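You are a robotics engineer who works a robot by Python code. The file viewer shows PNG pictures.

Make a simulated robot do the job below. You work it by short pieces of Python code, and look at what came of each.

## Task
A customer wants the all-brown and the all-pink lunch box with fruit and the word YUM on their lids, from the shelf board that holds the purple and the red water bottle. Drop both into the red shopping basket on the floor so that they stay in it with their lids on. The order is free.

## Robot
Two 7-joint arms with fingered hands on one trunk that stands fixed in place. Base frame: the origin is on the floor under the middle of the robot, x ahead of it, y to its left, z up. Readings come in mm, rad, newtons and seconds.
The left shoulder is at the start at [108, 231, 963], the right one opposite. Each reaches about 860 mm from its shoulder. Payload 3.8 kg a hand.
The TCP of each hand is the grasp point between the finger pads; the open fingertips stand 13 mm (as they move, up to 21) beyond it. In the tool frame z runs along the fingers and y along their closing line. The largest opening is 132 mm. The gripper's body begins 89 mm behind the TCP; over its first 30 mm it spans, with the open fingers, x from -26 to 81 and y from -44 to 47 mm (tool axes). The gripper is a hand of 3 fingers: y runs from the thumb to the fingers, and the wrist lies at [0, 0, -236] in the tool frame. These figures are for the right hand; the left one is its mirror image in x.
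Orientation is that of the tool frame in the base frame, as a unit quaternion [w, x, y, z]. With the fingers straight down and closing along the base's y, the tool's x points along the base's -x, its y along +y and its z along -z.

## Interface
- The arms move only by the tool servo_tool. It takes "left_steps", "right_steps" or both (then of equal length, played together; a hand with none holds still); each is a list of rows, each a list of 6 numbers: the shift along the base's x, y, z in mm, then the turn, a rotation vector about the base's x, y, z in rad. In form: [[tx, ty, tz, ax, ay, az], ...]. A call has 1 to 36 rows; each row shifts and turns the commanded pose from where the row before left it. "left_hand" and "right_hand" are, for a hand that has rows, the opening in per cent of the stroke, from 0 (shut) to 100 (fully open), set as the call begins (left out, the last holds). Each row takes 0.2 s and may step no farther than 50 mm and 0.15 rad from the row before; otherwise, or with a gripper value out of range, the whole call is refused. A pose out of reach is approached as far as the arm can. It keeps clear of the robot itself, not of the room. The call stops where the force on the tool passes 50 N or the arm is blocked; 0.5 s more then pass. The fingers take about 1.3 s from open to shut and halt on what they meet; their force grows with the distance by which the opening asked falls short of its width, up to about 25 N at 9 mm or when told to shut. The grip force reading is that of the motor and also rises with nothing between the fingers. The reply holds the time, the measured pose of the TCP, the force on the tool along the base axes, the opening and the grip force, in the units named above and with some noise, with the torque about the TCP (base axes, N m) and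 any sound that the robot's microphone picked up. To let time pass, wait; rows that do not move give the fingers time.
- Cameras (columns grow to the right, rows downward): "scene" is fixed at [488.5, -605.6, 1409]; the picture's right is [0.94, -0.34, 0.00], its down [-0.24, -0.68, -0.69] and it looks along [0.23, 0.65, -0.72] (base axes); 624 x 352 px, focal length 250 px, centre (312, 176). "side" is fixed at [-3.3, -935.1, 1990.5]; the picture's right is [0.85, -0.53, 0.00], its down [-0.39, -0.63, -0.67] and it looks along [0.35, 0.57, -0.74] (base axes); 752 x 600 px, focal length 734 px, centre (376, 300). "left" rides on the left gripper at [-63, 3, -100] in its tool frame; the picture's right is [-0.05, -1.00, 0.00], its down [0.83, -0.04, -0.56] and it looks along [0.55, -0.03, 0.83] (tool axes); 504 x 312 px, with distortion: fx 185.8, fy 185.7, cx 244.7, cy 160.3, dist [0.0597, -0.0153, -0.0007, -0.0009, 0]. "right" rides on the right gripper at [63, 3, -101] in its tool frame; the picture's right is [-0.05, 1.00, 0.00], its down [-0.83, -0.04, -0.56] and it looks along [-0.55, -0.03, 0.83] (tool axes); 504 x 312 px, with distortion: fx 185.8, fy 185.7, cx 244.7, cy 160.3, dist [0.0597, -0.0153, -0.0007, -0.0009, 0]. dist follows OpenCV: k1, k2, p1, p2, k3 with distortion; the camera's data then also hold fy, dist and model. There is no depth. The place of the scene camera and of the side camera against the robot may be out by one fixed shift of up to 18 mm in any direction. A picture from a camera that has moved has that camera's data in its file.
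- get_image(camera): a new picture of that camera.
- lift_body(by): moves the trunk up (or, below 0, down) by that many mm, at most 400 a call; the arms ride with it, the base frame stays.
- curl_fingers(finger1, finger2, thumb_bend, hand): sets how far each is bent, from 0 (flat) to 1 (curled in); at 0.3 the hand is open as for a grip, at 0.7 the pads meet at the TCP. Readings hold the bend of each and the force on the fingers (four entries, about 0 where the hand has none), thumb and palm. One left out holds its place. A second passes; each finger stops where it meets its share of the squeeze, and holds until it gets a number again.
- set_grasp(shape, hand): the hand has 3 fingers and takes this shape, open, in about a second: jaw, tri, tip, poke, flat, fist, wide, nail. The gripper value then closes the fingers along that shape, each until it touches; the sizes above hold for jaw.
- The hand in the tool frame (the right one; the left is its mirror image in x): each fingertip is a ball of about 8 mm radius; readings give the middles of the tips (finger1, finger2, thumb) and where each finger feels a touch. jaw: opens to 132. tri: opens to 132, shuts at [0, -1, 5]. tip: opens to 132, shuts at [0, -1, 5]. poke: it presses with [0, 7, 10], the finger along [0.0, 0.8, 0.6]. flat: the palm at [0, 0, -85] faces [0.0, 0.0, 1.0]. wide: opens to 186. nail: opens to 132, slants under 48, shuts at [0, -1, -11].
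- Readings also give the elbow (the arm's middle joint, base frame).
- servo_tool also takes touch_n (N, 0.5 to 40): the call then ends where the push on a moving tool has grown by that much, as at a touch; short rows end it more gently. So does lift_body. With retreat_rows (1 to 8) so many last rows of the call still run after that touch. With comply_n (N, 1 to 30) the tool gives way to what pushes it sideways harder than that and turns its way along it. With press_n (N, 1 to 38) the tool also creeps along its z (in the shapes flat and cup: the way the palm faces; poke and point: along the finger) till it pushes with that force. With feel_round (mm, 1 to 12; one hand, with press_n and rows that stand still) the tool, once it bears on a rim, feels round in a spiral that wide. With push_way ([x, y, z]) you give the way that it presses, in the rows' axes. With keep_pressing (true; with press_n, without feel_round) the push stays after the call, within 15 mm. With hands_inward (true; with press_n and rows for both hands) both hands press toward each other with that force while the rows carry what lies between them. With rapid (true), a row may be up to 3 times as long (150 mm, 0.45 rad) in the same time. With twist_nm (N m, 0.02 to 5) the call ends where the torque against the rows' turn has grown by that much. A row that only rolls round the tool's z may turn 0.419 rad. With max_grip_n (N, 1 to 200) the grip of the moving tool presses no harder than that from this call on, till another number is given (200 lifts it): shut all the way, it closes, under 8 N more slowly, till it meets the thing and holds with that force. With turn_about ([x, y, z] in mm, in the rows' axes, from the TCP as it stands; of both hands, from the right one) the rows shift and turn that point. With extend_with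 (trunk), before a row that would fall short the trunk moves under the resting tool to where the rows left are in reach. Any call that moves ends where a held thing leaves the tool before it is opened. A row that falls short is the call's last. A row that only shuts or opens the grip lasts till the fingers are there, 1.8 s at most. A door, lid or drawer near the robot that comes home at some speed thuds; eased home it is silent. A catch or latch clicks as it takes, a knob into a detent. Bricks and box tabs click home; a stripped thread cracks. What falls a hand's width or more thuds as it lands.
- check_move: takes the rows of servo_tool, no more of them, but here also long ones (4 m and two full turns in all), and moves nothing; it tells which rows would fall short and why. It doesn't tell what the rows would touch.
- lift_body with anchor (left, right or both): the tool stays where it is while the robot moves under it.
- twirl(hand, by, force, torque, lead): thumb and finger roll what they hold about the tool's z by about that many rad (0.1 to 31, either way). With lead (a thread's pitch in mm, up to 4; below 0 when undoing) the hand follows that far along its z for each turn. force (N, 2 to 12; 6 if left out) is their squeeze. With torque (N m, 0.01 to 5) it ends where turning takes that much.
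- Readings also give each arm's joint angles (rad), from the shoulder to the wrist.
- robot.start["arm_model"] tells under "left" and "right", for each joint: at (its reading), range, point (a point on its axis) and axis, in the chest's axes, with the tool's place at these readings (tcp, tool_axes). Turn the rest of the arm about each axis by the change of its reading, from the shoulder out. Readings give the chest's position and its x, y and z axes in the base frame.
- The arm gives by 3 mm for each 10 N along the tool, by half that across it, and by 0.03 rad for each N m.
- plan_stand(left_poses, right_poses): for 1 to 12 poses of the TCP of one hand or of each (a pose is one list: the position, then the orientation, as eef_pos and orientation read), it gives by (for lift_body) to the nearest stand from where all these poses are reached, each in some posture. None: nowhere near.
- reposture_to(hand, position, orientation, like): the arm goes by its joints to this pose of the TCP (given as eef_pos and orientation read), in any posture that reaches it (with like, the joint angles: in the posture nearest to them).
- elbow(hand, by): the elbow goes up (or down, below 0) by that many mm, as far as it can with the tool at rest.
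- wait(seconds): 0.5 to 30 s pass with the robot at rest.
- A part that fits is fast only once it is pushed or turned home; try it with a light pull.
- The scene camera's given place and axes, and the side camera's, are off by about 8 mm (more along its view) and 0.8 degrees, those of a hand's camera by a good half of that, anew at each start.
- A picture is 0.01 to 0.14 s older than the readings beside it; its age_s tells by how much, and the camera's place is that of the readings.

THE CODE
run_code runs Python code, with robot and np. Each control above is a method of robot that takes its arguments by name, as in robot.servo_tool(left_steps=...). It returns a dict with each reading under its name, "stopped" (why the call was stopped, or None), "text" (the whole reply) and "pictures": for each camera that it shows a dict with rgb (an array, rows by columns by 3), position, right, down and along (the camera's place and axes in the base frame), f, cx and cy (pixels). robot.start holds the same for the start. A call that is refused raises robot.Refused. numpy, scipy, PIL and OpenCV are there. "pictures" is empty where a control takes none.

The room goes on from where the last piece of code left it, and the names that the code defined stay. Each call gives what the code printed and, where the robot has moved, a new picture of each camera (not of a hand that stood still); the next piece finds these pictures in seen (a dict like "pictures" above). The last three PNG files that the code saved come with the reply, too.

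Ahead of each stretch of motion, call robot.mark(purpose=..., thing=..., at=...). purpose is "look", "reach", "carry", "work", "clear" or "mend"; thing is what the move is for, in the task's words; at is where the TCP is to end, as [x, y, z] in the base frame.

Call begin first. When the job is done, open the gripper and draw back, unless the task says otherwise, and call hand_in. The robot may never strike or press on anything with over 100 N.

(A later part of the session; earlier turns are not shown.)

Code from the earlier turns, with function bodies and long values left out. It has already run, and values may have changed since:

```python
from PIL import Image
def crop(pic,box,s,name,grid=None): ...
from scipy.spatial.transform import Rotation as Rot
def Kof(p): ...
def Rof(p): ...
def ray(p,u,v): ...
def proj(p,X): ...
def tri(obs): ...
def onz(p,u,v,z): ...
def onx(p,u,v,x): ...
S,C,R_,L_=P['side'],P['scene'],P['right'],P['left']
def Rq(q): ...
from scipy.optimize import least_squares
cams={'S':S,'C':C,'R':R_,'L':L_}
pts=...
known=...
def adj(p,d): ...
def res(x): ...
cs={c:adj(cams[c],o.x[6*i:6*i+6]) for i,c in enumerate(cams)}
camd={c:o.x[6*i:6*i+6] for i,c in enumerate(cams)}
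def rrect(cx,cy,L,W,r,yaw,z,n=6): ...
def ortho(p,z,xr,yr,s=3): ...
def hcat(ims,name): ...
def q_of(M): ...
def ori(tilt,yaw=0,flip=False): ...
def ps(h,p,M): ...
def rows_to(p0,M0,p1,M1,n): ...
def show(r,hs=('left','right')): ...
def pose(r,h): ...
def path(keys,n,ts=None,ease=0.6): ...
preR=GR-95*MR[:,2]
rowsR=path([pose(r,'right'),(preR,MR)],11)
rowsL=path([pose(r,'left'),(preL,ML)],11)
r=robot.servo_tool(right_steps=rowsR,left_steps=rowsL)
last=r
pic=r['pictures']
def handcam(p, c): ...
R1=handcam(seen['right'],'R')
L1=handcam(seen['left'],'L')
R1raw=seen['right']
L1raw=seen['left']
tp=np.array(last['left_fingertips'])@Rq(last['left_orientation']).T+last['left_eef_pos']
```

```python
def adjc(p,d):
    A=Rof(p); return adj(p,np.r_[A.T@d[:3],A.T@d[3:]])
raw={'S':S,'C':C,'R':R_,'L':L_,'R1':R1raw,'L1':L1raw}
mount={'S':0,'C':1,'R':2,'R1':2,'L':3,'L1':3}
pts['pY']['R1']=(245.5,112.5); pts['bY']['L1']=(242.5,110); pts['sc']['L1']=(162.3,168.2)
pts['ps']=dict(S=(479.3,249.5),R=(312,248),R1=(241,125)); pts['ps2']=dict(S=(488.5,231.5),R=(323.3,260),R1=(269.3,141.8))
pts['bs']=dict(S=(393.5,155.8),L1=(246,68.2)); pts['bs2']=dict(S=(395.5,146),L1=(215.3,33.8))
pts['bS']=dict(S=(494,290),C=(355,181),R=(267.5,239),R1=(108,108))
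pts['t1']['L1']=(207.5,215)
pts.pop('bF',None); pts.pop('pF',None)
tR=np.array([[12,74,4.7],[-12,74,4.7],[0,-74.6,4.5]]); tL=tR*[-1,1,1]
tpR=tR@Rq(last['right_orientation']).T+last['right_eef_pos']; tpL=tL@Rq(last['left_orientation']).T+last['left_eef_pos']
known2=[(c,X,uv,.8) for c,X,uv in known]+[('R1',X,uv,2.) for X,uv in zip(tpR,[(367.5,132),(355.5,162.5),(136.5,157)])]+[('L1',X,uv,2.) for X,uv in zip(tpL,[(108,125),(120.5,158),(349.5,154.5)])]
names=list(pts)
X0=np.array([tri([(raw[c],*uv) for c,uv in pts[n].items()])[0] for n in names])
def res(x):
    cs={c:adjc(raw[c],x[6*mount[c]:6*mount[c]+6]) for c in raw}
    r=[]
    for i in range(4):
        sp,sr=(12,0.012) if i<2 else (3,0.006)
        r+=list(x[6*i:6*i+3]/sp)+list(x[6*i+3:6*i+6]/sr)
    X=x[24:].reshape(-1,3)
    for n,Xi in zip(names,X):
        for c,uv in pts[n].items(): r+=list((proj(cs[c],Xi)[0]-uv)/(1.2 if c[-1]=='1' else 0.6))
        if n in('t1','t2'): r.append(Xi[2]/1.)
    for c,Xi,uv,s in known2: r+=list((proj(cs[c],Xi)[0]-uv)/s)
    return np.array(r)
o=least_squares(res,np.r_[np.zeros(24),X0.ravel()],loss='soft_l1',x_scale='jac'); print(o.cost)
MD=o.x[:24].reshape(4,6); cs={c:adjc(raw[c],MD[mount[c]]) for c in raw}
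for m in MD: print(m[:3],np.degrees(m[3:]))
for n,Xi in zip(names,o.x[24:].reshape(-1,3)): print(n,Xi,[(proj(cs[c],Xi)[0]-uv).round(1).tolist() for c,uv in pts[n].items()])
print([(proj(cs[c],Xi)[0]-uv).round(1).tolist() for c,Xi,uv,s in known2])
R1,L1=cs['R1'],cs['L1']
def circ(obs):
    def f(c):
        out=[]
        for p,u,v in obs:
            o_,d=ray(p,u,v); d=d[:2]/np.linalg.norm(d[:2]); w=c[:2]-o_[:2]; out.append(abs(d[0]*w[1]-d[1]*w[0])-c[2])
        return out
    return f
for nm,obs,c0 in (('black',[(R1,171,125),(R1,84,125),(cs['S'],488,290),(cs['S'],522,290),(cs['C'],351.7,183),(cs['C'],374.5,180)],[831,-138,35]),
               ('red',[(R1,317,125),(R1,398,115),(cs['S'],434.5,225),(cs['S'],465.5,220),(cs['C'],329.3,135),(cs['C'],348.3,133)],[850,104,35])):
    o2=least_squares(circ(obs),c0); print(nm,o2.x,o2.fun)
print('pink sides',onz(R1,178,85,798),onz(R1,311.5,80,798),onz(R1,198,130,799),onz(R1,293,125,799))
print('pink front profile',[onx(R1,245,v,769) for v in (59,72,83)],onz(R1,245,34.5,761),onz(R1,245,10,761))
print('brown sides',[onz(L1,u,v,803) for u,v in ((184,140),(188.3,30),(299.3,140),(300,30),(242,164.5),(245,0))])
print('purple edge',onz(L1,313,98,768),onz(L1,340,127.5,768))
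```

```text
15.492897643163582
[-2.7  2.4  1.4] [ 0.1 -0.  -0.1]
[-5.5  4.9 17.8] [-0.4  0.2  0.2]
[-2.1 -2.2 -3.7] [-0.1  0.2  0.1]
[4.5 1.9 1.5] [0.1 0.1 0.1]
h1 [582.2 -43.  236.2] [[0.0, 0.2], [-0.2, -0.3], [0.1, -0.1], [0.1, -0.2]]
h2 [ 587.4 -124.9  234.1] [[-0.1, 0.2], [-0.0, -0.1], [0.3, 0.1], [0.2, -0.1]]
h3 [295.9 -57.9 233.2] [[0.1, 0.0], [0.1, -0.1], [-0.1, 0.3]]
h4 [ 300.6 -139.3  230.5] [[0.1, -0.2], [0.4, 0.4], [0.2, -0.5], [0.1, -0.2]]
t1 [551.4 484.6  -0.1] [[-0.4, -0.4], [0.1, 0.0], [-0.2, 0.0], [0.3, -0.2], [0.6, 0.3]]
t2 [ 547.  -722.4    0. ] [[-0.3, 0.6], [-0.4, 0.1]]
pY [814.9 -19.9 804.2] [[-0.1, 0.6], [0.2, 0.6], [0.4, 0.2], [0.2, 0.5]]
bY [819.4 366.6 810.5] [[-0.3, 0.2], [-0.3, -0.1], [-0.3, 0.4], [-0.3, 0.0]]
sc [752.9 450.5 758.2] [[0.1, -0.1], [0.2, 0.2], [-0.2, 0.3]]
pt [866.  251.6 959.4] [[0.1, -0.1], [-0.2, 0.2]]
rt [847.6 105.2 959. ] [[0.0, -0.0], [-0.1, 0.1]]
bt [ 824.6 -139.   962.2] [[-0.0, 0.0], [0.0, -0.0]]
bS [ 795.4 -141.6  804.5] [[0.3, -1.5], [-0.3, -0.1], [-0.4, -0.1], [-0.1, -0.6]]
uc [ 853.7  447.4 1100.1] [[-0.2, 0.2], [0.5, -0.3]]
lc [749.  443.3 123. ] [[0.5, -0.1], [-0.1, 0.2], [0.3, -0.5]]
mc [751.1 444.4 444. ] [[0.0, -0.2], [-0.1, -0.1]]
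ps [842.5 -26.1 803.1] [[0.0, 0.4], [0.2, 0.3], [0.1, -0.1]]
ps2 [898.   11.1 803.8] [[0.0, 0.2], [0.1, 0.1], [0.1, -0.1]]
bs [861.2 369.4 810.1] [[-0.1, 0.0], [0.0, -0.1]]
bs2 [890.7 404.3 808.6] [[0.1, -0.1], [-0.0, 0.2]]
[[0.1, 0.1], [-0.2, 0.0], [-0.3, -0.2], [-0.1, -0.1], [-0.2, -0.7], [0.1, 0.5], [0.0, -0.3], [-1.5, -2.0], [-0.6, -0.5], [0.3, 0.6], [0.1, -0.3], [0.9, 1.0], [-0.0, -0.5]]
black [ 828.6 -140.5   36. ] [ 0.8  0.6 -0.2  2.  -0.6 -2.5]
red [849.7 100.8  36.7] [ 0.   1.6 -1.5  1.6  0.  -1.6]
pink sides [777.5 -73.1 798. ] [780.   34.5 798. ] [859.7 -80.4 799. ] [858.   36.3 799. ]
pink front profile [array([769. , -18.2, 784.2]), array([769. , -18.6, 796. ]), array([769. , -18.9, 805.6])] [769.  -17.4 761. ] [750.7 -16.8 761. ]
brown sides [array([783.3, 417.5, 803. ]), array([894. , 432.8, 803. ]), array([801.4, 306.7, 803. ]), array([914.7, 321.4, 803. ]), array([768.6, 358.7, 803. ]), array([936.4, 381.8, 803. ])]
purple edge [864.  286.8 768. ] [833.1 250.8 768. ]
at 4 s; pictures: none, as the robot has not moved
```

```python
MR=ori(41,0); ML=ori(40,7.6)
GR=np.array([830,-20,793.5]); GL=np.array([829,367,797.])
midR=GR-50*MR[:,2]; midL=GL-50*ML[:,2]
rowsR=path([pose(last,'right'),(midR,MR),(GR,MR)],8,ease=0.8); rowsL=path([pose(last,'left'),(midL,ML),(GL,ML)],8,ease=0.8)
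print(robot.check_move(right_steps=rowsR,left_steps=rowsL)['text'])
robot.mark(purpose='reach',thing='the pink lunch box (right hand) and the brown lunch box (left hand)',at=[float(v) for v in GR])
r=robot.servo_tool(right_steps=rowsR,left_steps=rowsL,right_hand=95,left_hand=100); show(r); last=r
print(r['text'])
```

```text
every row is in reach
left fingertips at the last pose, as now bent (base frame): [[833.0, 442.0, 800.0], [815.0, 439.0, 785.0], [843.0, 293.0, 794.0]]
right fingertips at the last pose, as now bent (base frame): [[827.0, 54.0, 782.0], [845.0, 54.0, 798.0], [836.0, -95.0, 790.0]]
stopped None t 6.5
left [830.0, 366.8, 796.6] [0.343, -0.063, 0.937, 0.022] F [1.2, -0.5, -0.1] M [0.02, -0.01, 0.01] open 131.9 gf 0.1 
   q [2.447, 1.251, -1.508, 1.051, -1.7, 1.1, -1.042] elbow [392.7, 417.5, 927.4] ff [0.0, 0.1, 0.0, 0.1, 0.1, 0.0]
right [832.1, -19.5, 793.8] [0.352, -0.003, 0.936, 0.002] F [-0.2, -0.1, 0.3] M [0.03, -0.04, 0.03] open 125.8 gf 0.1 
   q [2.463, 0.574, -1.295, 0.843, 1.126, -1.269, -0.728] elbow [456.7, -215.3, 912.4] ff [0.0, 0.1, 0.1, 0.0, 0.0, 0.0]
chest [93.2, 1.0, 843.3] [[0.744, 0.0, -0.6682], [0.0, 1.0, 0.0], [0.6682, 0.0, 0.744]] [-139.0, 342.0]
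time: 6.5
left_eef_pos: [830.0, 366.8, 796.6]
left_orientation: [0.343, -0.063, 0.937, 0.022]
left_contact_force: [1.2, -0.5, -0.1]
left_moment: [0.02, -0.01, 0.01]
left_opening: 131.9
left_grasp_force: 0.1
left_shape: jaw
left_bend: [0.3, 0.3, 0.3]
left_finger forces: [0.0, 0.1, 0.0, 0.1, 0.1, 0.0]
left_fingertips: [[-11.6, 73.1, 4.2], [12.2, 74.0, 4.4], [0.1, -74.7, 4.7]]
left_joint angles: [2.447, 1.251, -1.508, 1.051, -1.7, 1.1, -1.042]
left_elbow: [392.7, 417.5, 927.4]
right_eef_pos: [832.1, -19.5, 793.8]
right_orientation: [0.352, -0.003, 0.936, 0.002]
right_contact_force: [-0.2, -0.1, 0.3]
right_moment: [0.03, -0.04, 0.03]
right_opening: 125.8
right_grasp_force: 0.1
right_shape: jaw
right_bend: [0.32, 0.32, 0.32]
right_finger forces: [0.0, 0.1, 0.1, 0.0, 0.0, 0.0]
right_fingertips: [[11.7, 70.7, 5.9], [-12.2, 71.2, 5.3], [-0.3, -72.2, 3.6]]
right_joint angles: [2.463, 0.574, -1.295, 0.843, 1.126, -1.269, -0.728]
right_elbow: [456.7, -215.3, 912.4]
left joints allow a turn about the tool's z of: [1.92, -4.014]
right joints allow a turn about the tool's z of: [3.84, -2.269]
trunk travel left (down, up): [-139.0, 342.0]
chest position: [93.2, 1.0, 843.3]
chest axes: [[0.744, 0.0, -0.6682], [0.0, 1.0, 0.0], [0.6682, 0.0, 0.744]]
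at 6 s; pictures: scene, right, left, side
```

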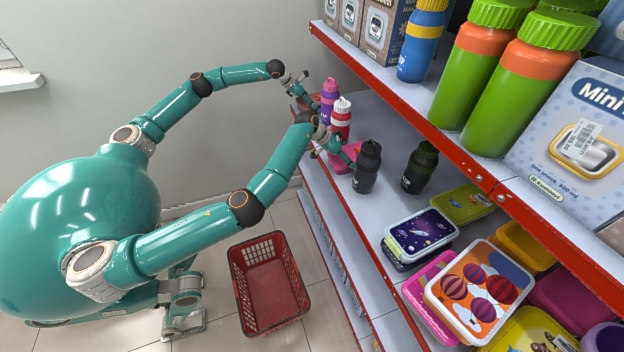

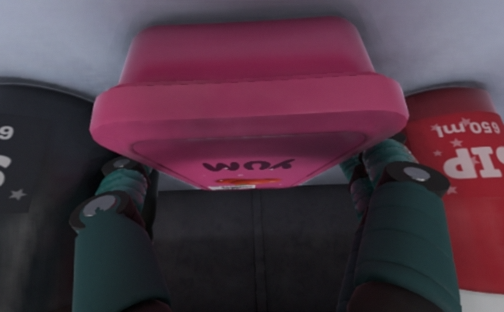

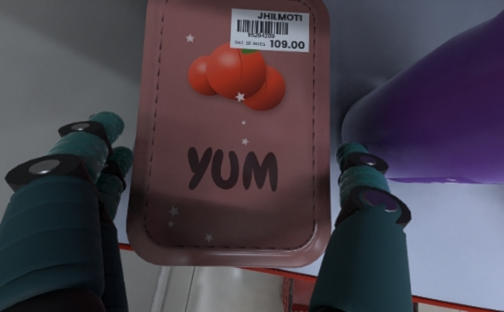

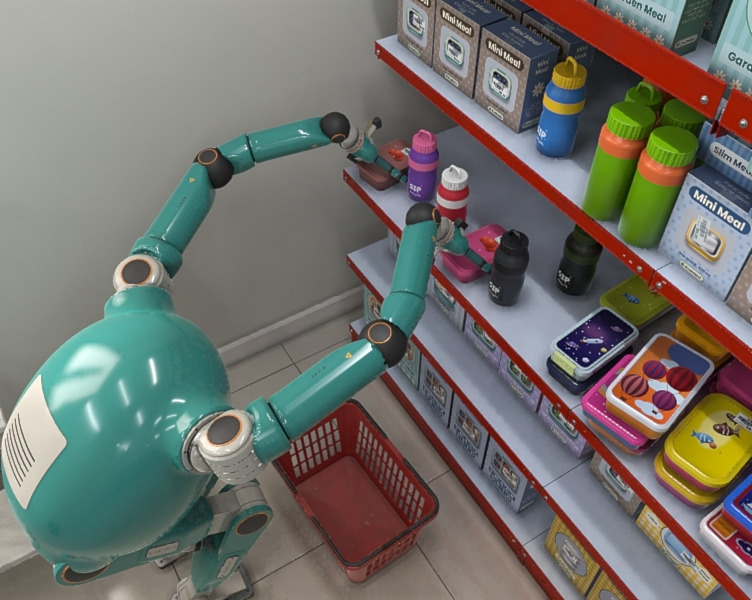

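```python
open_pics={k:seen[k] for k in ('left','right')}
robot.mark(purpose='reach',thing='the pink lunch box (right hand) and the brown lunch box (left hand)',at=[832,-20,794])
Z=[[0,0,0,0,0,0]]
r=robot.servo_tool(right_steps=Z,left_steps=Z,right_hand=0,left_hand=0,max_grip_n=20); last=r
print(r['text'])
```

```text
time: 8.5
left_eef_pos: [829.9, 366.9, 796.6]
left_orientation: [0.342, -0.062, 0.937, 0.022]
left_contact_force: [0.3, -0.9, 0.1]
left_mean force: [-0.15, 0.1, 0.14]
left_moment: [-0.04, 0.02, 0.0]
left_opening: 103.4
left_grasp_force: 20.1
left_shape: jaw
left_bend: [0.38, 0.41, 0.39]
left_finger forces: [10.2, 11.5, 0.1, 0.1, 21.7, 0.0]
left_fingertips: [[-11.5, 60.8, 6.2], [11.7, 56.2, 5.1], [0.0, -61.0, 4.5]]
left_touch: [[-12.4, 55.8, 6.0], [10.1, 52.9, -3.8], [-0.9, -55.2, -1.3]]
left_joint angles: [2.447, 1.251, -1.51, 1.051, -1.7, 1.1, -1.04]
left_elbow: [392.7, 417.5, 927.4]
right_eef_pos: [832.2, -19.8, 793.8]
right_orientation: [0.352, -0.003, 0.936, 0.002]
right_contact_force: [-0.1, 0.2, 0.4]
right_mean force: [0.04, -0.11, 0.13]
right_moment: [-0.04, -0.01, 0.0]
right_opening: 98.7
right_grasp_force: 19.6
right_shape: jaw
right_bend: [0.42, 0.39, 0.4]
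right_finger forces: [11.6, 10.3, 0.0, 0.0, 22.1, 0.0]
right_fingertips: [[11.5, 53.4, 5.6], [-12.1, 58.7, 5.0], [-0.4, -59.9, 4.5]]
right_touch: [[10.8, 51.7, -3.8], [-12.2, 53.5, 4.8], [-0.9, -53.7, -0.1]]
right_joint angles: [2.463, 0.574, -1.295, 0.845, 1.124, -1.269, -0.726]
right_elbow: [456.7, -215.3, 912.4]
left joints allow a turn about the tool's z of: [1.92, -4.014]
right joints allow a turn about the tool's z of: [3.84, -2.269]
trunk travel left (down, up): [-139.0, 342.0]
chest position: [93.3, 1.0, 843.3]
chest axes: [[0.7439, 0.0, -0.6683], [0.0, 1.0, 0.0], [0.6683, 0.0, 0.7439]]
at 9 s; pictures: scene, right, left, side
```

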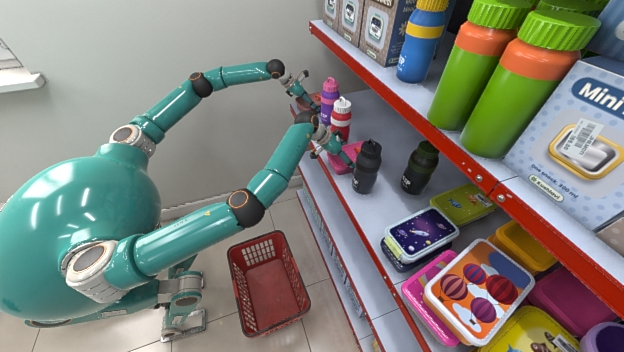

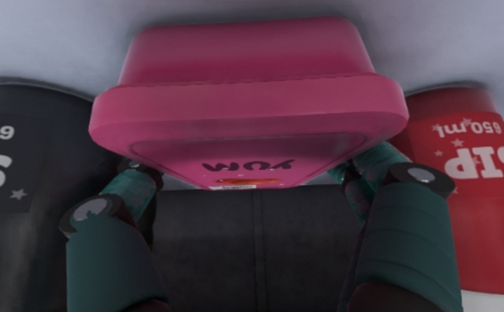

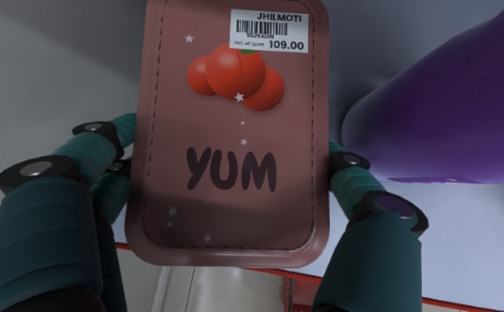

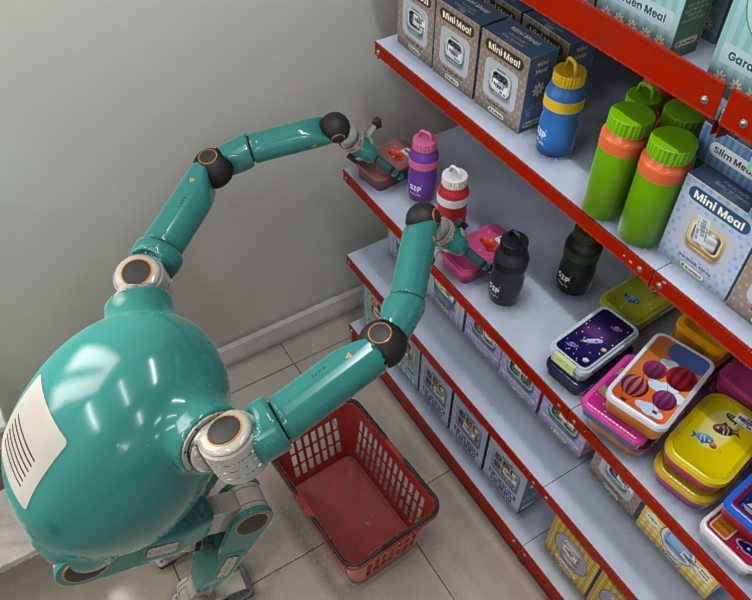

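```python
grip_pics={k:seen[k] for k in ('left','right')}; r_grip=last
robot.mark(purpose='carry',thing='the pink and the brown lunch box',at=[817,-20,824])
up=[[0,0,5,0,0,0],[-3,0,10,0,0,0],[-6,0,10,0,0,0],[-6,0,5,0,0,0]]
upL=[[a[0],a[0]*0.13,a[2],0,0,0] for a in up]
r=robot.servo_tool(right_steps=up,left_steps=upL); last=r
print(r['text'])
```

```text
time: 9.8
left_eef_pos: [816.9, 364.7, 826.5]
left_orientation: [0.342, -0.063, 0.937, 0.022]
left_contact_force: [0.1, -0.8, -1.2]
left_moment: [0.02, 0.03, -0.03]
left_opening: 103.0
left_grasp_force: 19.4
left_shape: jaw
left_bend: [0.38, 0.41, 0.39]
left_finger forces: [10.1, 11.6, 0.1, 0.1, 21.8, 0.0]
left_fingertips: [[-11.5, 60.8, 6.2], [11.7, 56.2, 5.1], [0.0, -61.0, 4.5]]
left_touch: [[-11.6, 55.5, 5.8], [9.3, 53.2, -4.1], [0.3, -54.5, -0.9]]
left_joint angles: [2.499, 1.281, -1.496, 1.101, -1.705, 1.168, -1.026]
left_elbow: [381.4, 425.0, 936.3]
right_eef_pos: [818.5, -20.1, 823.1]
right_orientation: [0.352, -0.003, 0.936, 0.002]
right_contact_force: [0.2, -0.1, -1.6]
right_moment: [0.01, 0.0, -0.03]
right_opening: 98.3
right_grasp_force: 19.9
right_shape: jaw
right_bend: [0.42, 0.39, 0.4]
right_finger forces: [11.5, 10.4, 0.0, 0.0, 22.1, 0.0]
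right_fingertips: [[11.5, 53.4, 5.6], [-12.1, 58.7, 5.0], [-0.4, -59.9, 4.5]]
right_touch: [[9.9, 51.3, -2.3], [-12.3, 54.3, 5.2], [0.1, -54.1, -0.4]]
right_joint angles: [2.501, 0.606, -1.274, 0.906, 1.133, -1.335, -0.71]
right_elbow: [455.8, -221.5, 923.6]
left joints allow a turn about the tool's z of: [1.92, -4.014]
right joints allow a turn about the tool's z of: [3.84, -2.269]
trunk travel left (down, up): [-139.0, 342.0]
chest position: [93.4, 1.1, 843.3]
chest axes: [[0.7438, -0.0001, -0.6684], [0.0, 1.0, -0.0001], [0.6684, 0.0001, 0.7438]]
at 10 s; pictures: scene, right, left, side
```

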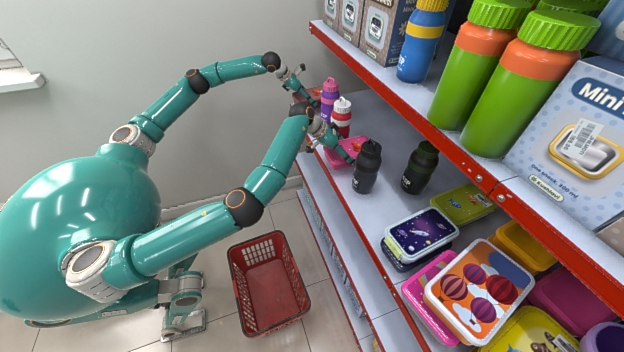

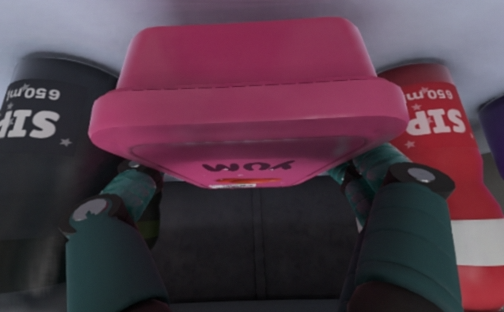

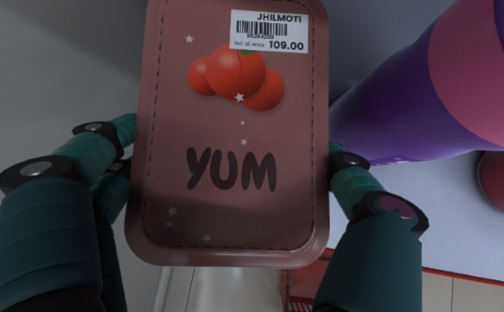

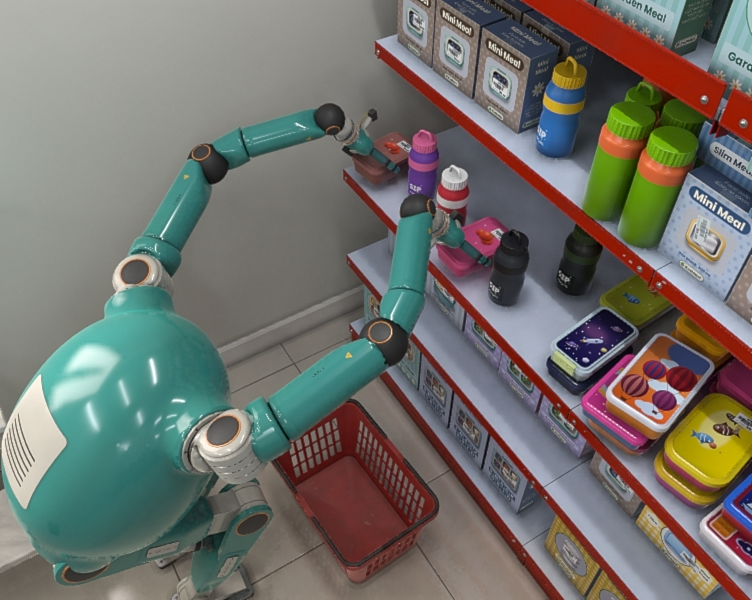

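```python
AM=robot.start['arm_model']
def chest(r): return np.array(r['chest position'],float),np.array(r['chest axes']).T
def fk(h,q,ch):
    m=AM[h]; Rm=np.eye(3); t=np.zeros(3); Ps=[];As=[]
    for i in range(7):
        a=np.array(m['axis'][i]);a=a/np.linalg.norm(a);p=np.array(m['point'][i])
        Ps.append(Rm@p+t);As.append(Rm@a)
        Ri=Rot.from_rotvec(a*(q[i]-m['at'][i])).as_matrix()
        t=Rm@(p-Ri@p)+t; Rm=Rm@Ri
    c,A=ch
    return c+A@(Rm@np.array(m['tcp'])+t),A@Rm@np.array(m['tool_axes']).T,c+np.array(Ps)@A.T,np.array(As)@A.T
for h in('left','right'):
    p,M,Ps,As=fk(h,last[h+'_joint angles'],chest(last)); print(p,last[h+'_eef_pos'],Ps[3],last[h+'_elbow'],Ps[5])
def ik(h,q,p1,M1,ch,it=30):
    q=np.array(q,float); rg=np.array(AM[h]['range'])
    for _ in range(it):
        p,M,Ps,As=fk(h,q,ch)
        e=np.r_[(p1-p)/300,Rot.from_matrix(M1@M.T).as_rotvec()]
        if np.linalg.norm(e)<1e-4: break
        J=np.r_[np.cross(As,p-Ps).T/300,As.T]; w=np.ones(7)
        for k in range(3):
            Jw=J*w; dq=w*(Jw.T@np.linalg.solve(Jw@Jw.T+1e-4*np.eye(6),e))
            bad=((q+dq<rg[:,0])|(q+dq>rg[:,1]))&(w>0)
            if not bad.any(): break
            w[bad]=0
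        q=np.clip(q+dq*min(1,0.2/max(abs(dq).max(),1e-9)),rg[:,0],rg[:,1])
    return q,np.linalg.norm(e[:3])*300
def sim(h,q,p,M,rows,ch,every=3):
    p=np.array(p,float)
    for i,rw in enumerate(rows):
        p=p+rw[:3]; M=Rot.from_rotvec(rw[3:]).as_matrix()@M
        q,e=ik(h,q,p,M,ch)
        if i%every==every-1 or i==len(rows)-1:
            _,_,Ps,_=fk(h,q,ch); print(h[0],i,p.round(0),'err%.0f'%e,np.round(q,2).tolist(),'elb',Ps[3].round(0),'wr',Ps[5].round(0))
    return q,p,M
keysR=[pose(last,'right'),([650,-22,830],ori(41,0)),([560,-45,740],ori(41,28)),([445,-60,480],ori(41,93.5))]
keysL=[pose(last,'left'),([650,342,832],ori(40,7.6)),([570,310,745],ori(40,-12)),([500,230,520],ori(40,-50))]
rowsR=path(keysR,24,ease=0.5); rowsL=path(keysL,24,ease=0.5)
ch=chest(last)
qR,pR,MR_=sim('right',last['right_joint angles'],*pose(last,'right'),rowsR,ch)
qL,pL,ML_=sim('left',last['left_joint angles'],*pose(last,'left'),rowsL,ch)
print(robot.check_move(right_steps=rowsR,left_steps=rowsL)['text'])
ch2=(np.array([125,1,702.]),Rot.from_euler('y',50,degrees=True).as_matrix())
print('after lowering')
qR2,pR2,_=sim('right',qR,pR,MR_,path([(pR,MR_),(pR-[0,0,139],MR_)],5),ch2,5)
qL2,pL2,_=sim('left',qL,pL,ML_,path([(pL,ML_),(pL-[0,0,139],ML_)],5),ch2,5)
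sim('right',qR2,pR2,MR_,path([(pR2,MR_),([437,-25,40],MR_)],10),ch2)
sim('left',qL2,pL2,ML_,path([(pL2,ML_),([450,-100,300],ori(40,-86.5)),([445,-155,42],ori(40,-86.5))],22),ch2)
```

```text
[816.  365.2 825.3] [816.9, 364.7, 826.5] [385.1 424.9 939.5] [381.4, 425.0, 936.3] [ 665.5  345.2 1006.6]
[819.  -19.  823.1] [818.5, -20.1, 823.1] [ 455.  -221.6  925.4] [455.8, -221.5, 923.6] [ 663.1  -20.3 1000.7]
r 2 [749. -20. 828.] err0 [2.5, 0.77, -1.26, 1.34, 1.13, -1.48, -0.47] elb [ 450. -273.  933.] wr [ 594.  -21. 1006.]
r 5 [668. -22. 830.] err0 [2.51, 0.87, -1.24, 1.69, 1.17, -1.62, -0.24] elb [ 442. -304.  941.] wr [ 513.  -22. 1008.]
r 8 [601. -32. 800.] err0 [2.42, 1.04, -1.18, 2.05, 1.21, -1.54, -0.26] elb [ 427. -361.  925.] wr [450. -68. 978.]
r 11 [550. -47. 725.] err0 [2.21, 1.25, -1.18, 2.32, 1.14, -1.26, -0.45] elb [ 396. -427.  884.] wr [ 419. -129.  903.]
r 14 [508. -53. 655.] err0 [2.02, 1.39, -1.24, 2.41, 1.09, -0.94, -0.78] elb [ 363. -468.  855.] wr [ 411. -174.  834.]
r 17 [475. -57. 587.] err0 [1.88, 1.43, -1.37, 2.37, 1.14, -0.67, -1.22] elb [ 346. -484.  834.] wr [ 419. -202.  765.]
r 20 [455. -60. 525.] err0 [1.84, 1.38, -1.52, 2.23, 1.37, -0.51, -1.75] elb [ 352. -478.  815.] wr [ 436. -214.  704.]
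r 23 [445. -60. 480.] err0 [1.8, 1.3, -1.57, 2.09, 1.64, -0.49, -2.21] elb [ 362. -465.  794.] wr [ 454. -215.  658.]
l 2 [765. 361. 830.] err0 [2.53, 1.44, -1.5, 1.4, -1.74, 1.22, -0.88] elb [349. 462. 944.] wr [ 614.  341. 1011.]
l 5 [700. 352. 832.] err0 [2.56, 1.6, -1.49, 1.71, -1.77, 1.29, -0.73] elb [307. 494. 944.] wr [ 550.  332. 1013.]
l 8 [636. 338. 829.] err0 [2.59, 1.75, -1.47, 1.98, -1.74, 1.33, -0.66] elb [266. 517. 940.] wr [ 484.  326. 1010.]
l 11 [580. 316. 763.] err0 [2.5, 1.94, -1.53, 2.25, -1.74, 1.09, -0.78] elb [210. 541. 921.] wr [430. 339. 944.]
l 14 [545. 292. 694.] err0 [2.38, 2.03, -1.65, 2.38, -1.82, 0.83, -0.93] elb [184. 547. 913.] wr [404. 347. 876.]
l 17 [519. 268. 627.] err0 [2.26, 2.01, -1.79, 2.41, -1.96, 0.58, -1.04] elb [190. 548. 909.] wr [392. 351. 808.]
l 20 [504. 246. 566.] err0 [2.14, 1.9, -1.9, 2.36, -2.13, 0.39, -1.08] elb [223. 543. 899.] wr [393. 350. 747.]
l 23 [500. 230. 520.] err0 [2.06, 1.77, -1.95, 2.27, -2.27, 0.27, -1.07] elb [257. 534. 883.] wr [402. 346. 701.]
every row is in reach
left fingertips at the last pose, as now bent (base frame): [[554.0, 259.0, 523.0], [538.0, 271.0, 509.0], [454.0, 188.0, 516.0]]
right fingertips at the last pose, as now bent (base frame): [[391.0, -69.0, 469.0], [385.0, -51.0, 485.0], [504.0, -54.0, 477.0]]
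after lowering
r 4 [445. -60. 341.] err0 [1.9, 1.38, -1.56, 2.21, 1.46, -0.49, -2.04] elb [ 382. -475.  647.] wr [ 454. -215.  519.]
l 4 [500. 230. 381.] err0 [1.67, 1.9, -1.42, 2.38, -2.29, 0.32, -1.06] elb [259. 544. 735.] wr [402. 346. 562.]
r 2 [443. -51. 266.] err0 [1.79, 1.24, -1.62, 2.04, 1.36, -0.39, -2.06] elb [ 391. -454.  600.] wr [ 452. -206.  444.]
r 5 [440. -38. 152.] err0 [1.67, 1.0, -1.7, 1.69, 1.51, -0.23, -2.35] elb [ 395. -407.  531.] wr [ 449. -193.  330.]
r 8 [437. -27.  57.] err0 [1.42, 0.78, -1.48, 1.29, 1.89, -0.32, -2.95] elb [ 352. -365.  452.] wr [ 447. -182.  235.]
r 9 [437. -25.  40.] err0 [1.3, 0.7, -1.27, 1.19, 1.76, -0.44, -2.99] elb [ 322. -356.  426.] wr [ 446. -180.  218.]
l 2 [489. 160. 379.] err0 [1.7, 1.71, -1.37, 2.43, -2.41, 0.5, -0.96] elb [301. 532. 695.] wr [403. 286. 560.]
l 5 [474.  61. 366.] err0 [1.76, 1.38, -1.37, 2.41, -2.45, 0.73, -0.94] elb [370. 484. 629.] wr [407. 198. 547.]
l 8 [459. -36. 340.] err0 [1.83, 1.05, -1.43, 2.24, -2.43, 0.79, -1.04] elb [424. 404. 579.] wr [418. 111. 521.]
l 11 [450. -99. 302.] err0 [1.91, 0.84, -1.54, 2.0, -2.3, 0.67, -1.26] elb [450. 341. 564.] wr [440.  53. 483.]
l 14 [ 447. -130.  233.] err0 [1.82, 0.68, -1.58, 1.77, -2.36, 0.58, -1.3] elb [439. 301. 520.] wr [438.  21. 414.]
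l 17 [ 445. -149.  138.] err0 [1.73, 0.5, -1.67, 1.41, -2.36, 0.38, -1.4] elb [415. 255. 477.] wr [436.   3. 319.]
l 20 [ 445. -155.   59.] err0 [1.74, 0.29, -1.93, 1.0, -2.09, 0.08, -1.52] elb [398. 194. 462.] wr [436.  -3. 240.]
l 21 [ 445. -155.   42.] err0 [1.78, 0.2, -2.13, 0.88, -1.97, -0.05, -1.46] elb [395. 166. 466.] wr [436.  -3. 223.]
at 10 s; pictures: scene, side
```

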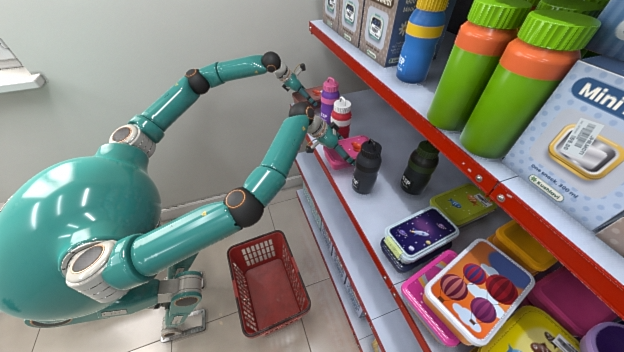

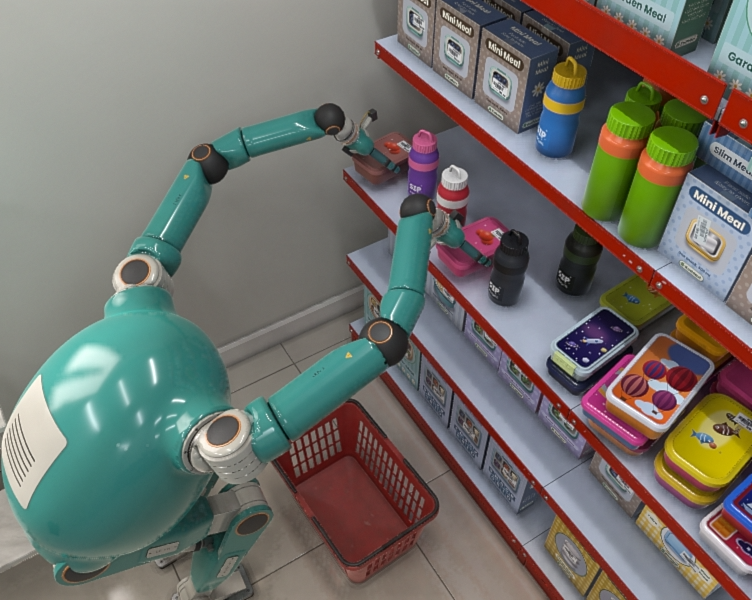

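```python
keysR=[pose(last,'right'),([650,-22,830],ori(41,0)),([565,-55,735],ori(41,25)),([445,-90,445],ori(41,90))]
for keysL in ([pose(last,'left'),([680,345,832],ori(40,7.6)),([615,255,790],ori(40,7.6)),([585,190,640],ori(40,3)),([560,165,470],ori(40,-15))],):
    rowsL=path(keysL,24,ease=0.5)
    qL,pL,ML_=sim('left',last['left_joint angles'],*pose(last,'left'),rowsL,ch,2)
    qL2,pL2,_=sim('left',qL,pL,ML_,path([(pL,ML_),(pL-[0,0,139],ML_)],5),ch2,5)
    sim('left',qL2,pL2,ML_,path([(pL2,ML_),([460,-100,310],ori(40,-80)),([445,-155,42],ori(40,-86.5))],22),ch2)
rowsR=path(keysR,24,ease=0.5)
qR,pR,MR_=sim('right',last['right_joint angles'],*pose(last,'right'),rowsR,ch,2)
print(robot.check_move(right_steps=rowsR,left_steps=rowsL)['text'])
# outlines of the held boxes along the way: against bottles, shelf fronts and each other
def boxpts(c,yaw,z0,z1): return np.r_[rrect(c[0],c[1],169,113,22,np.radians(yaw),z0),rrect(c[0],c[1],169,113,22,np.radians(yaw),z1)]
def totool(X,r,h): p,M=pose(r,h); return (X-p)@M
BR=totool(boxpts((852,-20.5),0,760,805),r_grip,'right'); BL=totool(boxpts((852.5,370.2),7.6,759,810),r_grip,'left')
def sweep(p,M,rows,B):
    out=[];p=np.array(p,float)
    for rw in rows:
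        p=p+rw[:3]; M=Rot.from_rotvec(rw[3:]).as_matrix()@M; out.append(p+B@M.T)
    return out
sR=sweep(*pose(last,'right'),rowsR,BR); sL=sweep(*pose(last,'left'),rowsL,BL)
from scipy.spatial.distance import cdist
for a,b in zip(sR,sL):
    print('xmax %.0f %.0f zmin %.0f %.0f'%(a[:,0].max(),b[:,0].max(),a[:,2].min(),b[:,2].min()),'purple %.0f'%(cdist(b[:,:2],[[868,251]]).min()-36),'gap %.0f'%cdist(a,b).min())
```

```text
l 1 [781. 364. 829.] err0 [2.52, 1.4, -1.5, 1.32, -1.73, 1.2, -0.92] elb [359. 452. 943.] wr [ 630.  343. 1010.]
l 3 [737. 359. 831.] err0 [2.54, 1.52, -1.5, 1.54, -1.75, 1.25, -0.81] elb [330. 478. 945.] wr [ 586.  339. 1012.]
l 5 [693. 349. 832.] err0 [2.57, 1.61, -1.49, 1.75, -1.77, 1.3, -0.71] elb [304. 496. 944.] wr [ 542.  329. 1013.]
l 7 [654. 323. 826.] err0 [2.59, 1.66, -1.48, 1.93, -1.78, 1.35, -0.57] elb [291. 504. 944.] wr [ 503.  303. 1007.]
l 9 [622. 269. 800.] err0 [2.58, 1.61, -1.49, 2.11, -1.84, 1.4, -0.34] elb [305. 495. 946.] wr [471. 249. 981.]
l 11 [605. 234. 762.] err0 [2.54, 1.55, -1.52, 2.23, -1.93, 1.39, -0.18] elb [321. 485. 942.] wr [454. 217. 944.]
l 13 [594. 208. 704.] err0 [2.43, 1.48, -1.57, 2.31, -2.09, 1.35, -0.03] elb [342. 474. 925.] wr [443. 196. 885.]
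l 15 [586. 191. 643.] err0 [2.31, 1.41, -1.64, 2.34, -2.28, 1.31, 0.1] elb [363. 463. 901.] wr [434. 182. 824.]
l 17 [577. 179. 590.] err0 [2.2, 1.37, -1.7, 2.34, -2.46, 1.23, 0.13] elb [370. 461. 875.] wr [425. 186. 771.]
l 19 [570. 171. 542.] err0 [2.09, 1.33, -1.75, 2.31, -2.63, 1.14, 0.13] elb [375. 459. 849.] wr [419. 191. 723.]
l 21 [564. 166. 501.] err0 [2.0, 1.3, -1.79, 2.26, -2.77, 1.06, 0.14] elb [377. 457. 827.] wr [415. 198. 682.]
l 23 [560. 165. 470.] err0 [1.77, 1.29, -1.6, 2.21, -2.84, 1.03, 0.01] elb [361. 467. 784.] wr [413. 204. 651.]
l 4 [560. 165. 331.] err0 [1.67, 1.35, -1.37, 2.32, -2.86, 1.14, -0.08] elb [364. 483. 609.] wr [413. 204. 512.]
l 2 [539. 112. 331.] err0 [1.65, 1.25, -1.34, 2.34, -2.86, 1.15, -0.21] elb [376. 464. 584.] wr [401. 175. 512.]
l 5 [510.  36. 328.] err0 [1.72, 1.1, -1.41, 2.31, -2.83, 1.11, -0.37] elb [402. 426. 565.] wr [392. 132. 509.]
l 8 [481. -41. 322.] err0 [1.83, 0.95, -1.49, 2.22, -2.72, 0.96, -0.6] elb [431. 380. 561.] wr [400.  88. 503.]
l 11 [461. -96. 311.] err0 [1.99, 0.84, -1.62, 2.05, -2.48, 0.7, -0.92] elb [459. 336. 583.] wr [429.  53. 493.]
l 14 [ 452. -128.  259.] err0 [1.94, 0.7, -1.68, 1.86, -2.49, 0.59, -1.01] elb [458. 298. 554.] wr [432.  22. 440.]
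l 17 [ 447. -148.  152.] err0 [1.81, 0.51, -1.77, 1.47, -2.53, 0.37, -1.1] elb [432. 252. 499.] wr [432.   3. 333.]
l 20 [ 445. -155.   61.] err0 [1.76, 0.29, -1.97, 1.02, -2.4, 0.07, -1.16] elb [403. 192. 467.] wr [435.  -3. 243.]
l 21 [ 445. -155.   42.] err0 [1.76, 0.21, -2.08, 0.88, -2.35, -0.03, -1.13] elb [393. 171. 462.] wr [436.  -3. 223.]
r 1 [776. -20. 827.] err0 [2.5, 0.72, -1.27, 1.19, 1.13, -1.43, -0.55] elb [ 453. -257.  930.] wr [ 621.  -21. 1004.]
r 3 [725. -21. 829.] err0 [2.5, 0.8, -1.26, 1.45, 1.14, -1.52, -0.4] elb [ 448. -285.  935.] wr [ 570.  -21. 1007.]
r 5 [672. -21. 830.] err0 [2.51, 0.87, -1.24, 1.68, 1.16, -1.62, -0.25] elb [ 442. -303.  941.] wr [ 517.  -22. 1008.]
r 7 [625. -27. 820.] err0 [2.48, 0.96, -1.2, 1.91, 1.2, -1.61, -0.22] elb [ 435. -334.  937.] wr [470. -44. 998.]
r 9 [584. -46. 767.] err0 [2.34, 1.13, -1.18, 2.18, 1.17, -1.46, -0.29] elb [ 416. -391.  907.] wr [436. -95. 945.]
r 11 [551. -59. 713.] err0 [2.19, 1.28, -1.2, 2.34, 1.1, -1.25, -0.43] elb [ 390. -436.  880.] wr [ 418. -138.  891.]
r 13 [522. -69. 661.] err0 [2.03, 1.39, -1.24, 2.42, 1.03, -1.02, -0.62] elb [ 361. -469.  859.] wr [ 408. -175.  839.]
r 15 [496. -77. 609.] err0 [1.9, 1.47, -1.32, 2.43, 0.99, -0.79, -0.87] elb [ 338. -490.  845.] wr [ 407. -204.  788.]
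r 17 [475. -84. 560.] err0 [1.83, 1.48, -1.43, 2.37, 1.03, -0.59, -1.17] elb [ 329. -497.  832.] wr [ 412. -225.  738.]
r 19 [460. -88. 514.] err0 [1.81, 1.45, -1.56, 2.27, 1.17, -0.44, -1.53] elb [ 333. -493.  821.] wr [ 422. -238.  692.]
r 21 [450. -90. 475.] err0 [1.83, 1.39, -1.69, 2.16, 1.42, -0.35, -1.93] elb [ 346. -482.  811.] wr [ 434. -244.  653.]
r 23 [445. -90. 445.] err0 [1.81, 1.33, -1.72, 2.05, 1.67, -0.34, -2.29] elb [ 355. -472.  796.] wr [ 445. -245.  623.]
every row is in reach
left fingertips at the last pose, as now bent (base frame): [[587.0, 221.0, 473.0], [567.0, 221.0, 459.0], [546.0, 106.0, 466.0]]
right fingertips at the last pose, as now bent (base frame): [[390.0, -96.0, 434.0], [385.0, -78.0, 449.0], [504.0, -88.0, 442.0]]
xmax 903 911 zmin 791 790 purple 37 gap 268
xmax 881 891 zmin 793 792 purple 32 gap 267
xmax 856 870 zmin 794 793 purple 32 gap 265
xmax 829 848 zmin 795 794 purple 37 gap 263
xmax 803 825 zmin 796 794 purple 46 gap 259
xmax 776 804 zmin 796 794 purple 57 gap 255
xmax 752 784 zmin 796 794 purple 68 gap 249
xmax 732 765 zmin 786 788 purple 76 gap 238
xmax 713 747 zmin 763 777 purple 86 gap 211
xmax 695 733 zmin 733 762 purple 99 gap 185
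xmax 678 723 zmin 704 747 purple 110 gap 164
xmax 662 716 zmin 678 725 purple 121 gap 144
xmax 646 710 zmin 653 697 purple 130 gap 128
xmax 628 704 zmin 627 666 purple 134 gap 116
xmax 611 699 zmin 601 635 purple 138 gap 108
xmax 595 695 zmin 575 605 purple 142 gap 106
xmax 578 689 zmin 550 578 purple 146 gap 107
xmax 563 686 zmin 525 552 purple 150 gap 110
xmax 550 683 zmin 502 528 purple 155 gap 115
xmax 537 681 zmin 480 504 purple 159 gap 118
xmax 526 678 zmin 459 483 purple 163 gap 115
xmax 517 676 zmin 441 463 purple 166 gap 113
xmax 509 675 zmin 424 446 purple 169 gap 112
xmax 503 673 zmin 411 432 purple 171 gap 112
at 10 s; pictures: scene, side
```

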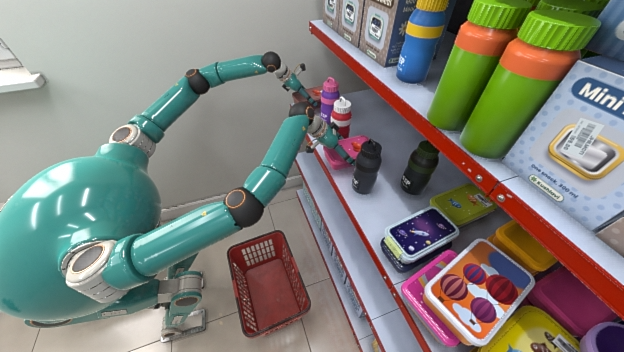

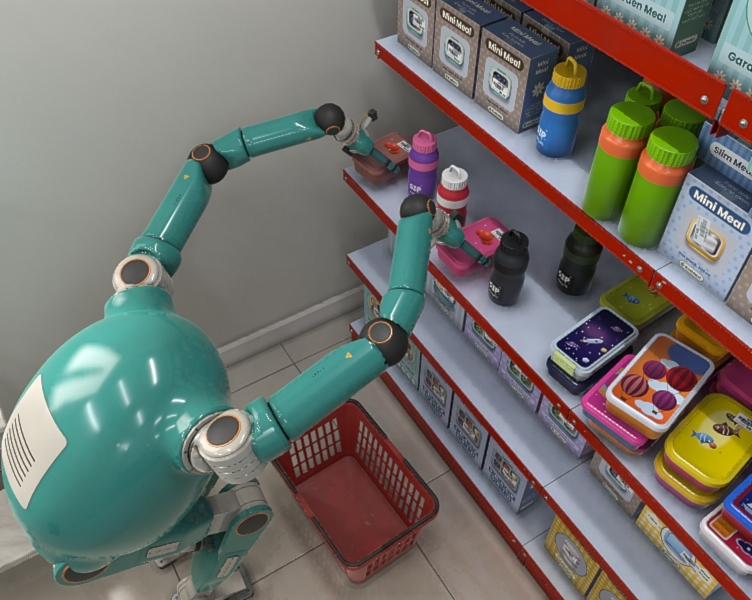

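```python
keysL=[pose(last,'left'),([680,342,833],ori(40,7.6)),([603,250,797],ori(40,7.6)),([575,192,645],ori(40,0)),([550,178,475],ori(40,-27))]
rowsL=path(keysL,24,ease=0.5)
qL,pL,ML_=sim('left',last['left_joint angles'],*pose(last,'left'),rowsL,ch,4)
sL=sweep(*pose(last,'left'),rowsL,BL)
print([(round(b[:,0].max()),round(b[:,2].min())) for b in sL[6:13]],min(cdist(a,b).min() for a,b in zip(sR,sL)))
c=robot.check_move(right_steps=rowsR,left_steps=rowsL)['text']; print(c)
if c.startswith('every row'):
    robot.mark(purpose='carry',thing='the pink and the brown lunch box, to the red shopping basket',at=[445,-90,445])
    r=robot.servo_tool(right_steps=rowsR,left_steps=rowsL); last=r; show(r)
```

```text
l 3 [738. 358. 832.] err0 [2.55, 1.51, -1.5, 1.54, -1.75, 1.25, -0.81] elb [331. 476. 945.] wr [ 587.  337. 1013.]
l 7 [650. 320. 828.] err0 [2.6, 1.66, -1.48, 1.94, -1.78, 1.36, -0.56] elb [290. 503. 945.] wr [ 500.  299. 1009.]
l 11 [594. 233. 774.] err0 [2.56, 1.57, -1.5, 2.25, -1.89, 1.41, -0.19] elb [316. 488. 945.] wr [443. 217. 955.]
l 15 [576. 193. 651.] err0 [2.32, 1.46, -1.63, 2.38, -2.26, 1.29, 0.05] elb [351. 473. 905.] wr [424. 192. 832.]
l 19 [560. 181. 548.] err0 [2.08, 1.45, -1.76, 2.35, -2.64, 0.99, -0.02] elb [348. 483. 859.] wr [414. 222. 729.]
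l 23 [550. 178. 475.] err0 [1.79, 1.42, -1.66, 2.22, -2.84, 0.77, -0.16] elb [337. 492. 810.] wr [415. 247. 656.]
[(783, 795), (761, 790), (741, 782), (724, 770), (712, 757), (705, 737), (699, 709)] 107.3323290815629
every row is in reach
left fingertips at the last pose, as now bent (base frame): [[588.0, 227.0, 478.0], [568.0, 231.0, 464.0], [524.0, 122.0, 471.0]]
right fingertips at the last pose, as now bent (base frame): [[390.0, -96.0, 434.0], [385.0, -78.0, 449.0], [504.0, -88.0, 442.0]]
stopped None t 15.0
left [549.2, 177.8, 477.2] [0.333, 0.22, 0.914, -0.08] F [0.3, 0.3, -1.1] M [0.02, 0.01, -0.02] open 102.7 gf 20.0 
   q [1.883, 1.421, -1.765, 2.234, -2.862, 0.763, -0.106] elbow [342.5, 485.9, 822.0] ff [10.2, 11.5, 0.0, 0.1, 21.5, 0.0]
right [443.1, -89.4, 445.6] [0.248, -0.661, 0.664, 0.248] F [0.2, 0.3, -0.6] M [0.0, -0.01, 0.03] open 97.5 gf 19.7 
   q [1.857, 1.328, -1.777, 2.063, 1.679, -0.314, -2.274] elbow [360.1, -471.6, 799.9] ff [11.5, 10.1, 0.0, 0.0, 21.9, 0.0]
chest [94.1, -0.3, 840.3] [[0.7423, 0.0001, -0.6701], [0.0, 1.0, 0.0001], [0.6701, -0.0001, 0.7423]] [-139.0, 342.0]
at 15 s; pictures: scene, right, left, side
```

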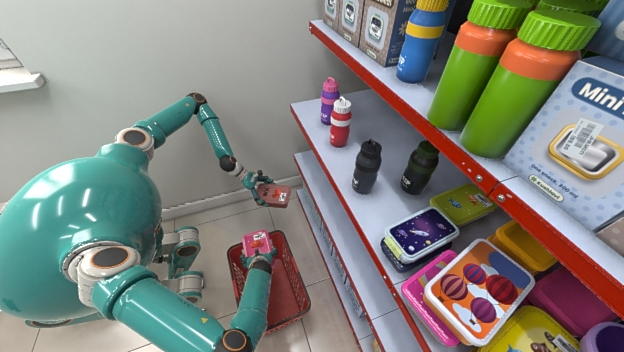

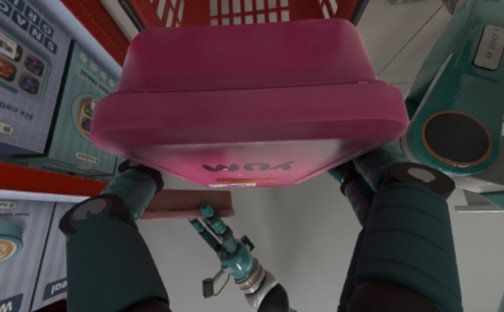

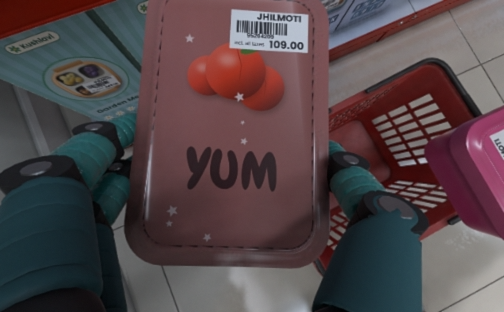

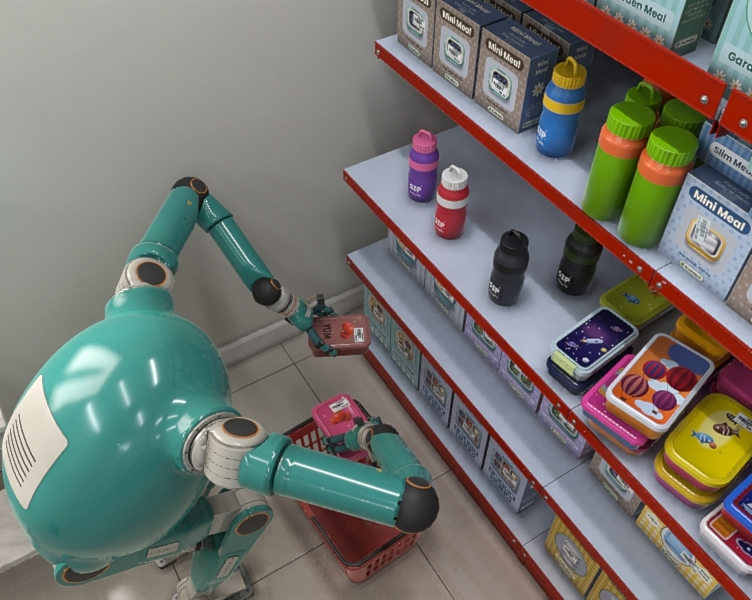

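```python
def cr(p,box,s):
    crop(p,box,s,'t.png',10); return Image.open('t.png').copy()
hcat([cr(S,(150,440,320,600),4),cr(seen['side'],(150,440,320,600),4)],'a.png')
hcat([cr(C,(140,210,260,350),5),cr(seen['scene'],(140,210,260,350),5)],'b.png')
import os; os.remove('t.png')
def bas(s,t,z):  # s along the basket toward +y, t across toward +x
    a=np.radians(3.5); return np.array([441.5-s*np.sin(a)+t*np.cos(a),-91+s*np.cos(a)+t*np.sin(a),z])
print(bas(66,0,42),bas(-66,0,44))
print(robot.plan_stand(right_poses=[list(bas(66,0,42))+q_of(ori(41,93.5))])['text'], robot.plan_stand(left_poses=[list(bas(-66,0,44))+q_of(ori(40,-86.5))])['text'])
```

```text
[437.5 -25.1  42. ] [ 445.5 -156.9   44. ]
by: -100.0 by: None
at 15 s; pictures: scene, side, a.png, b.png
```

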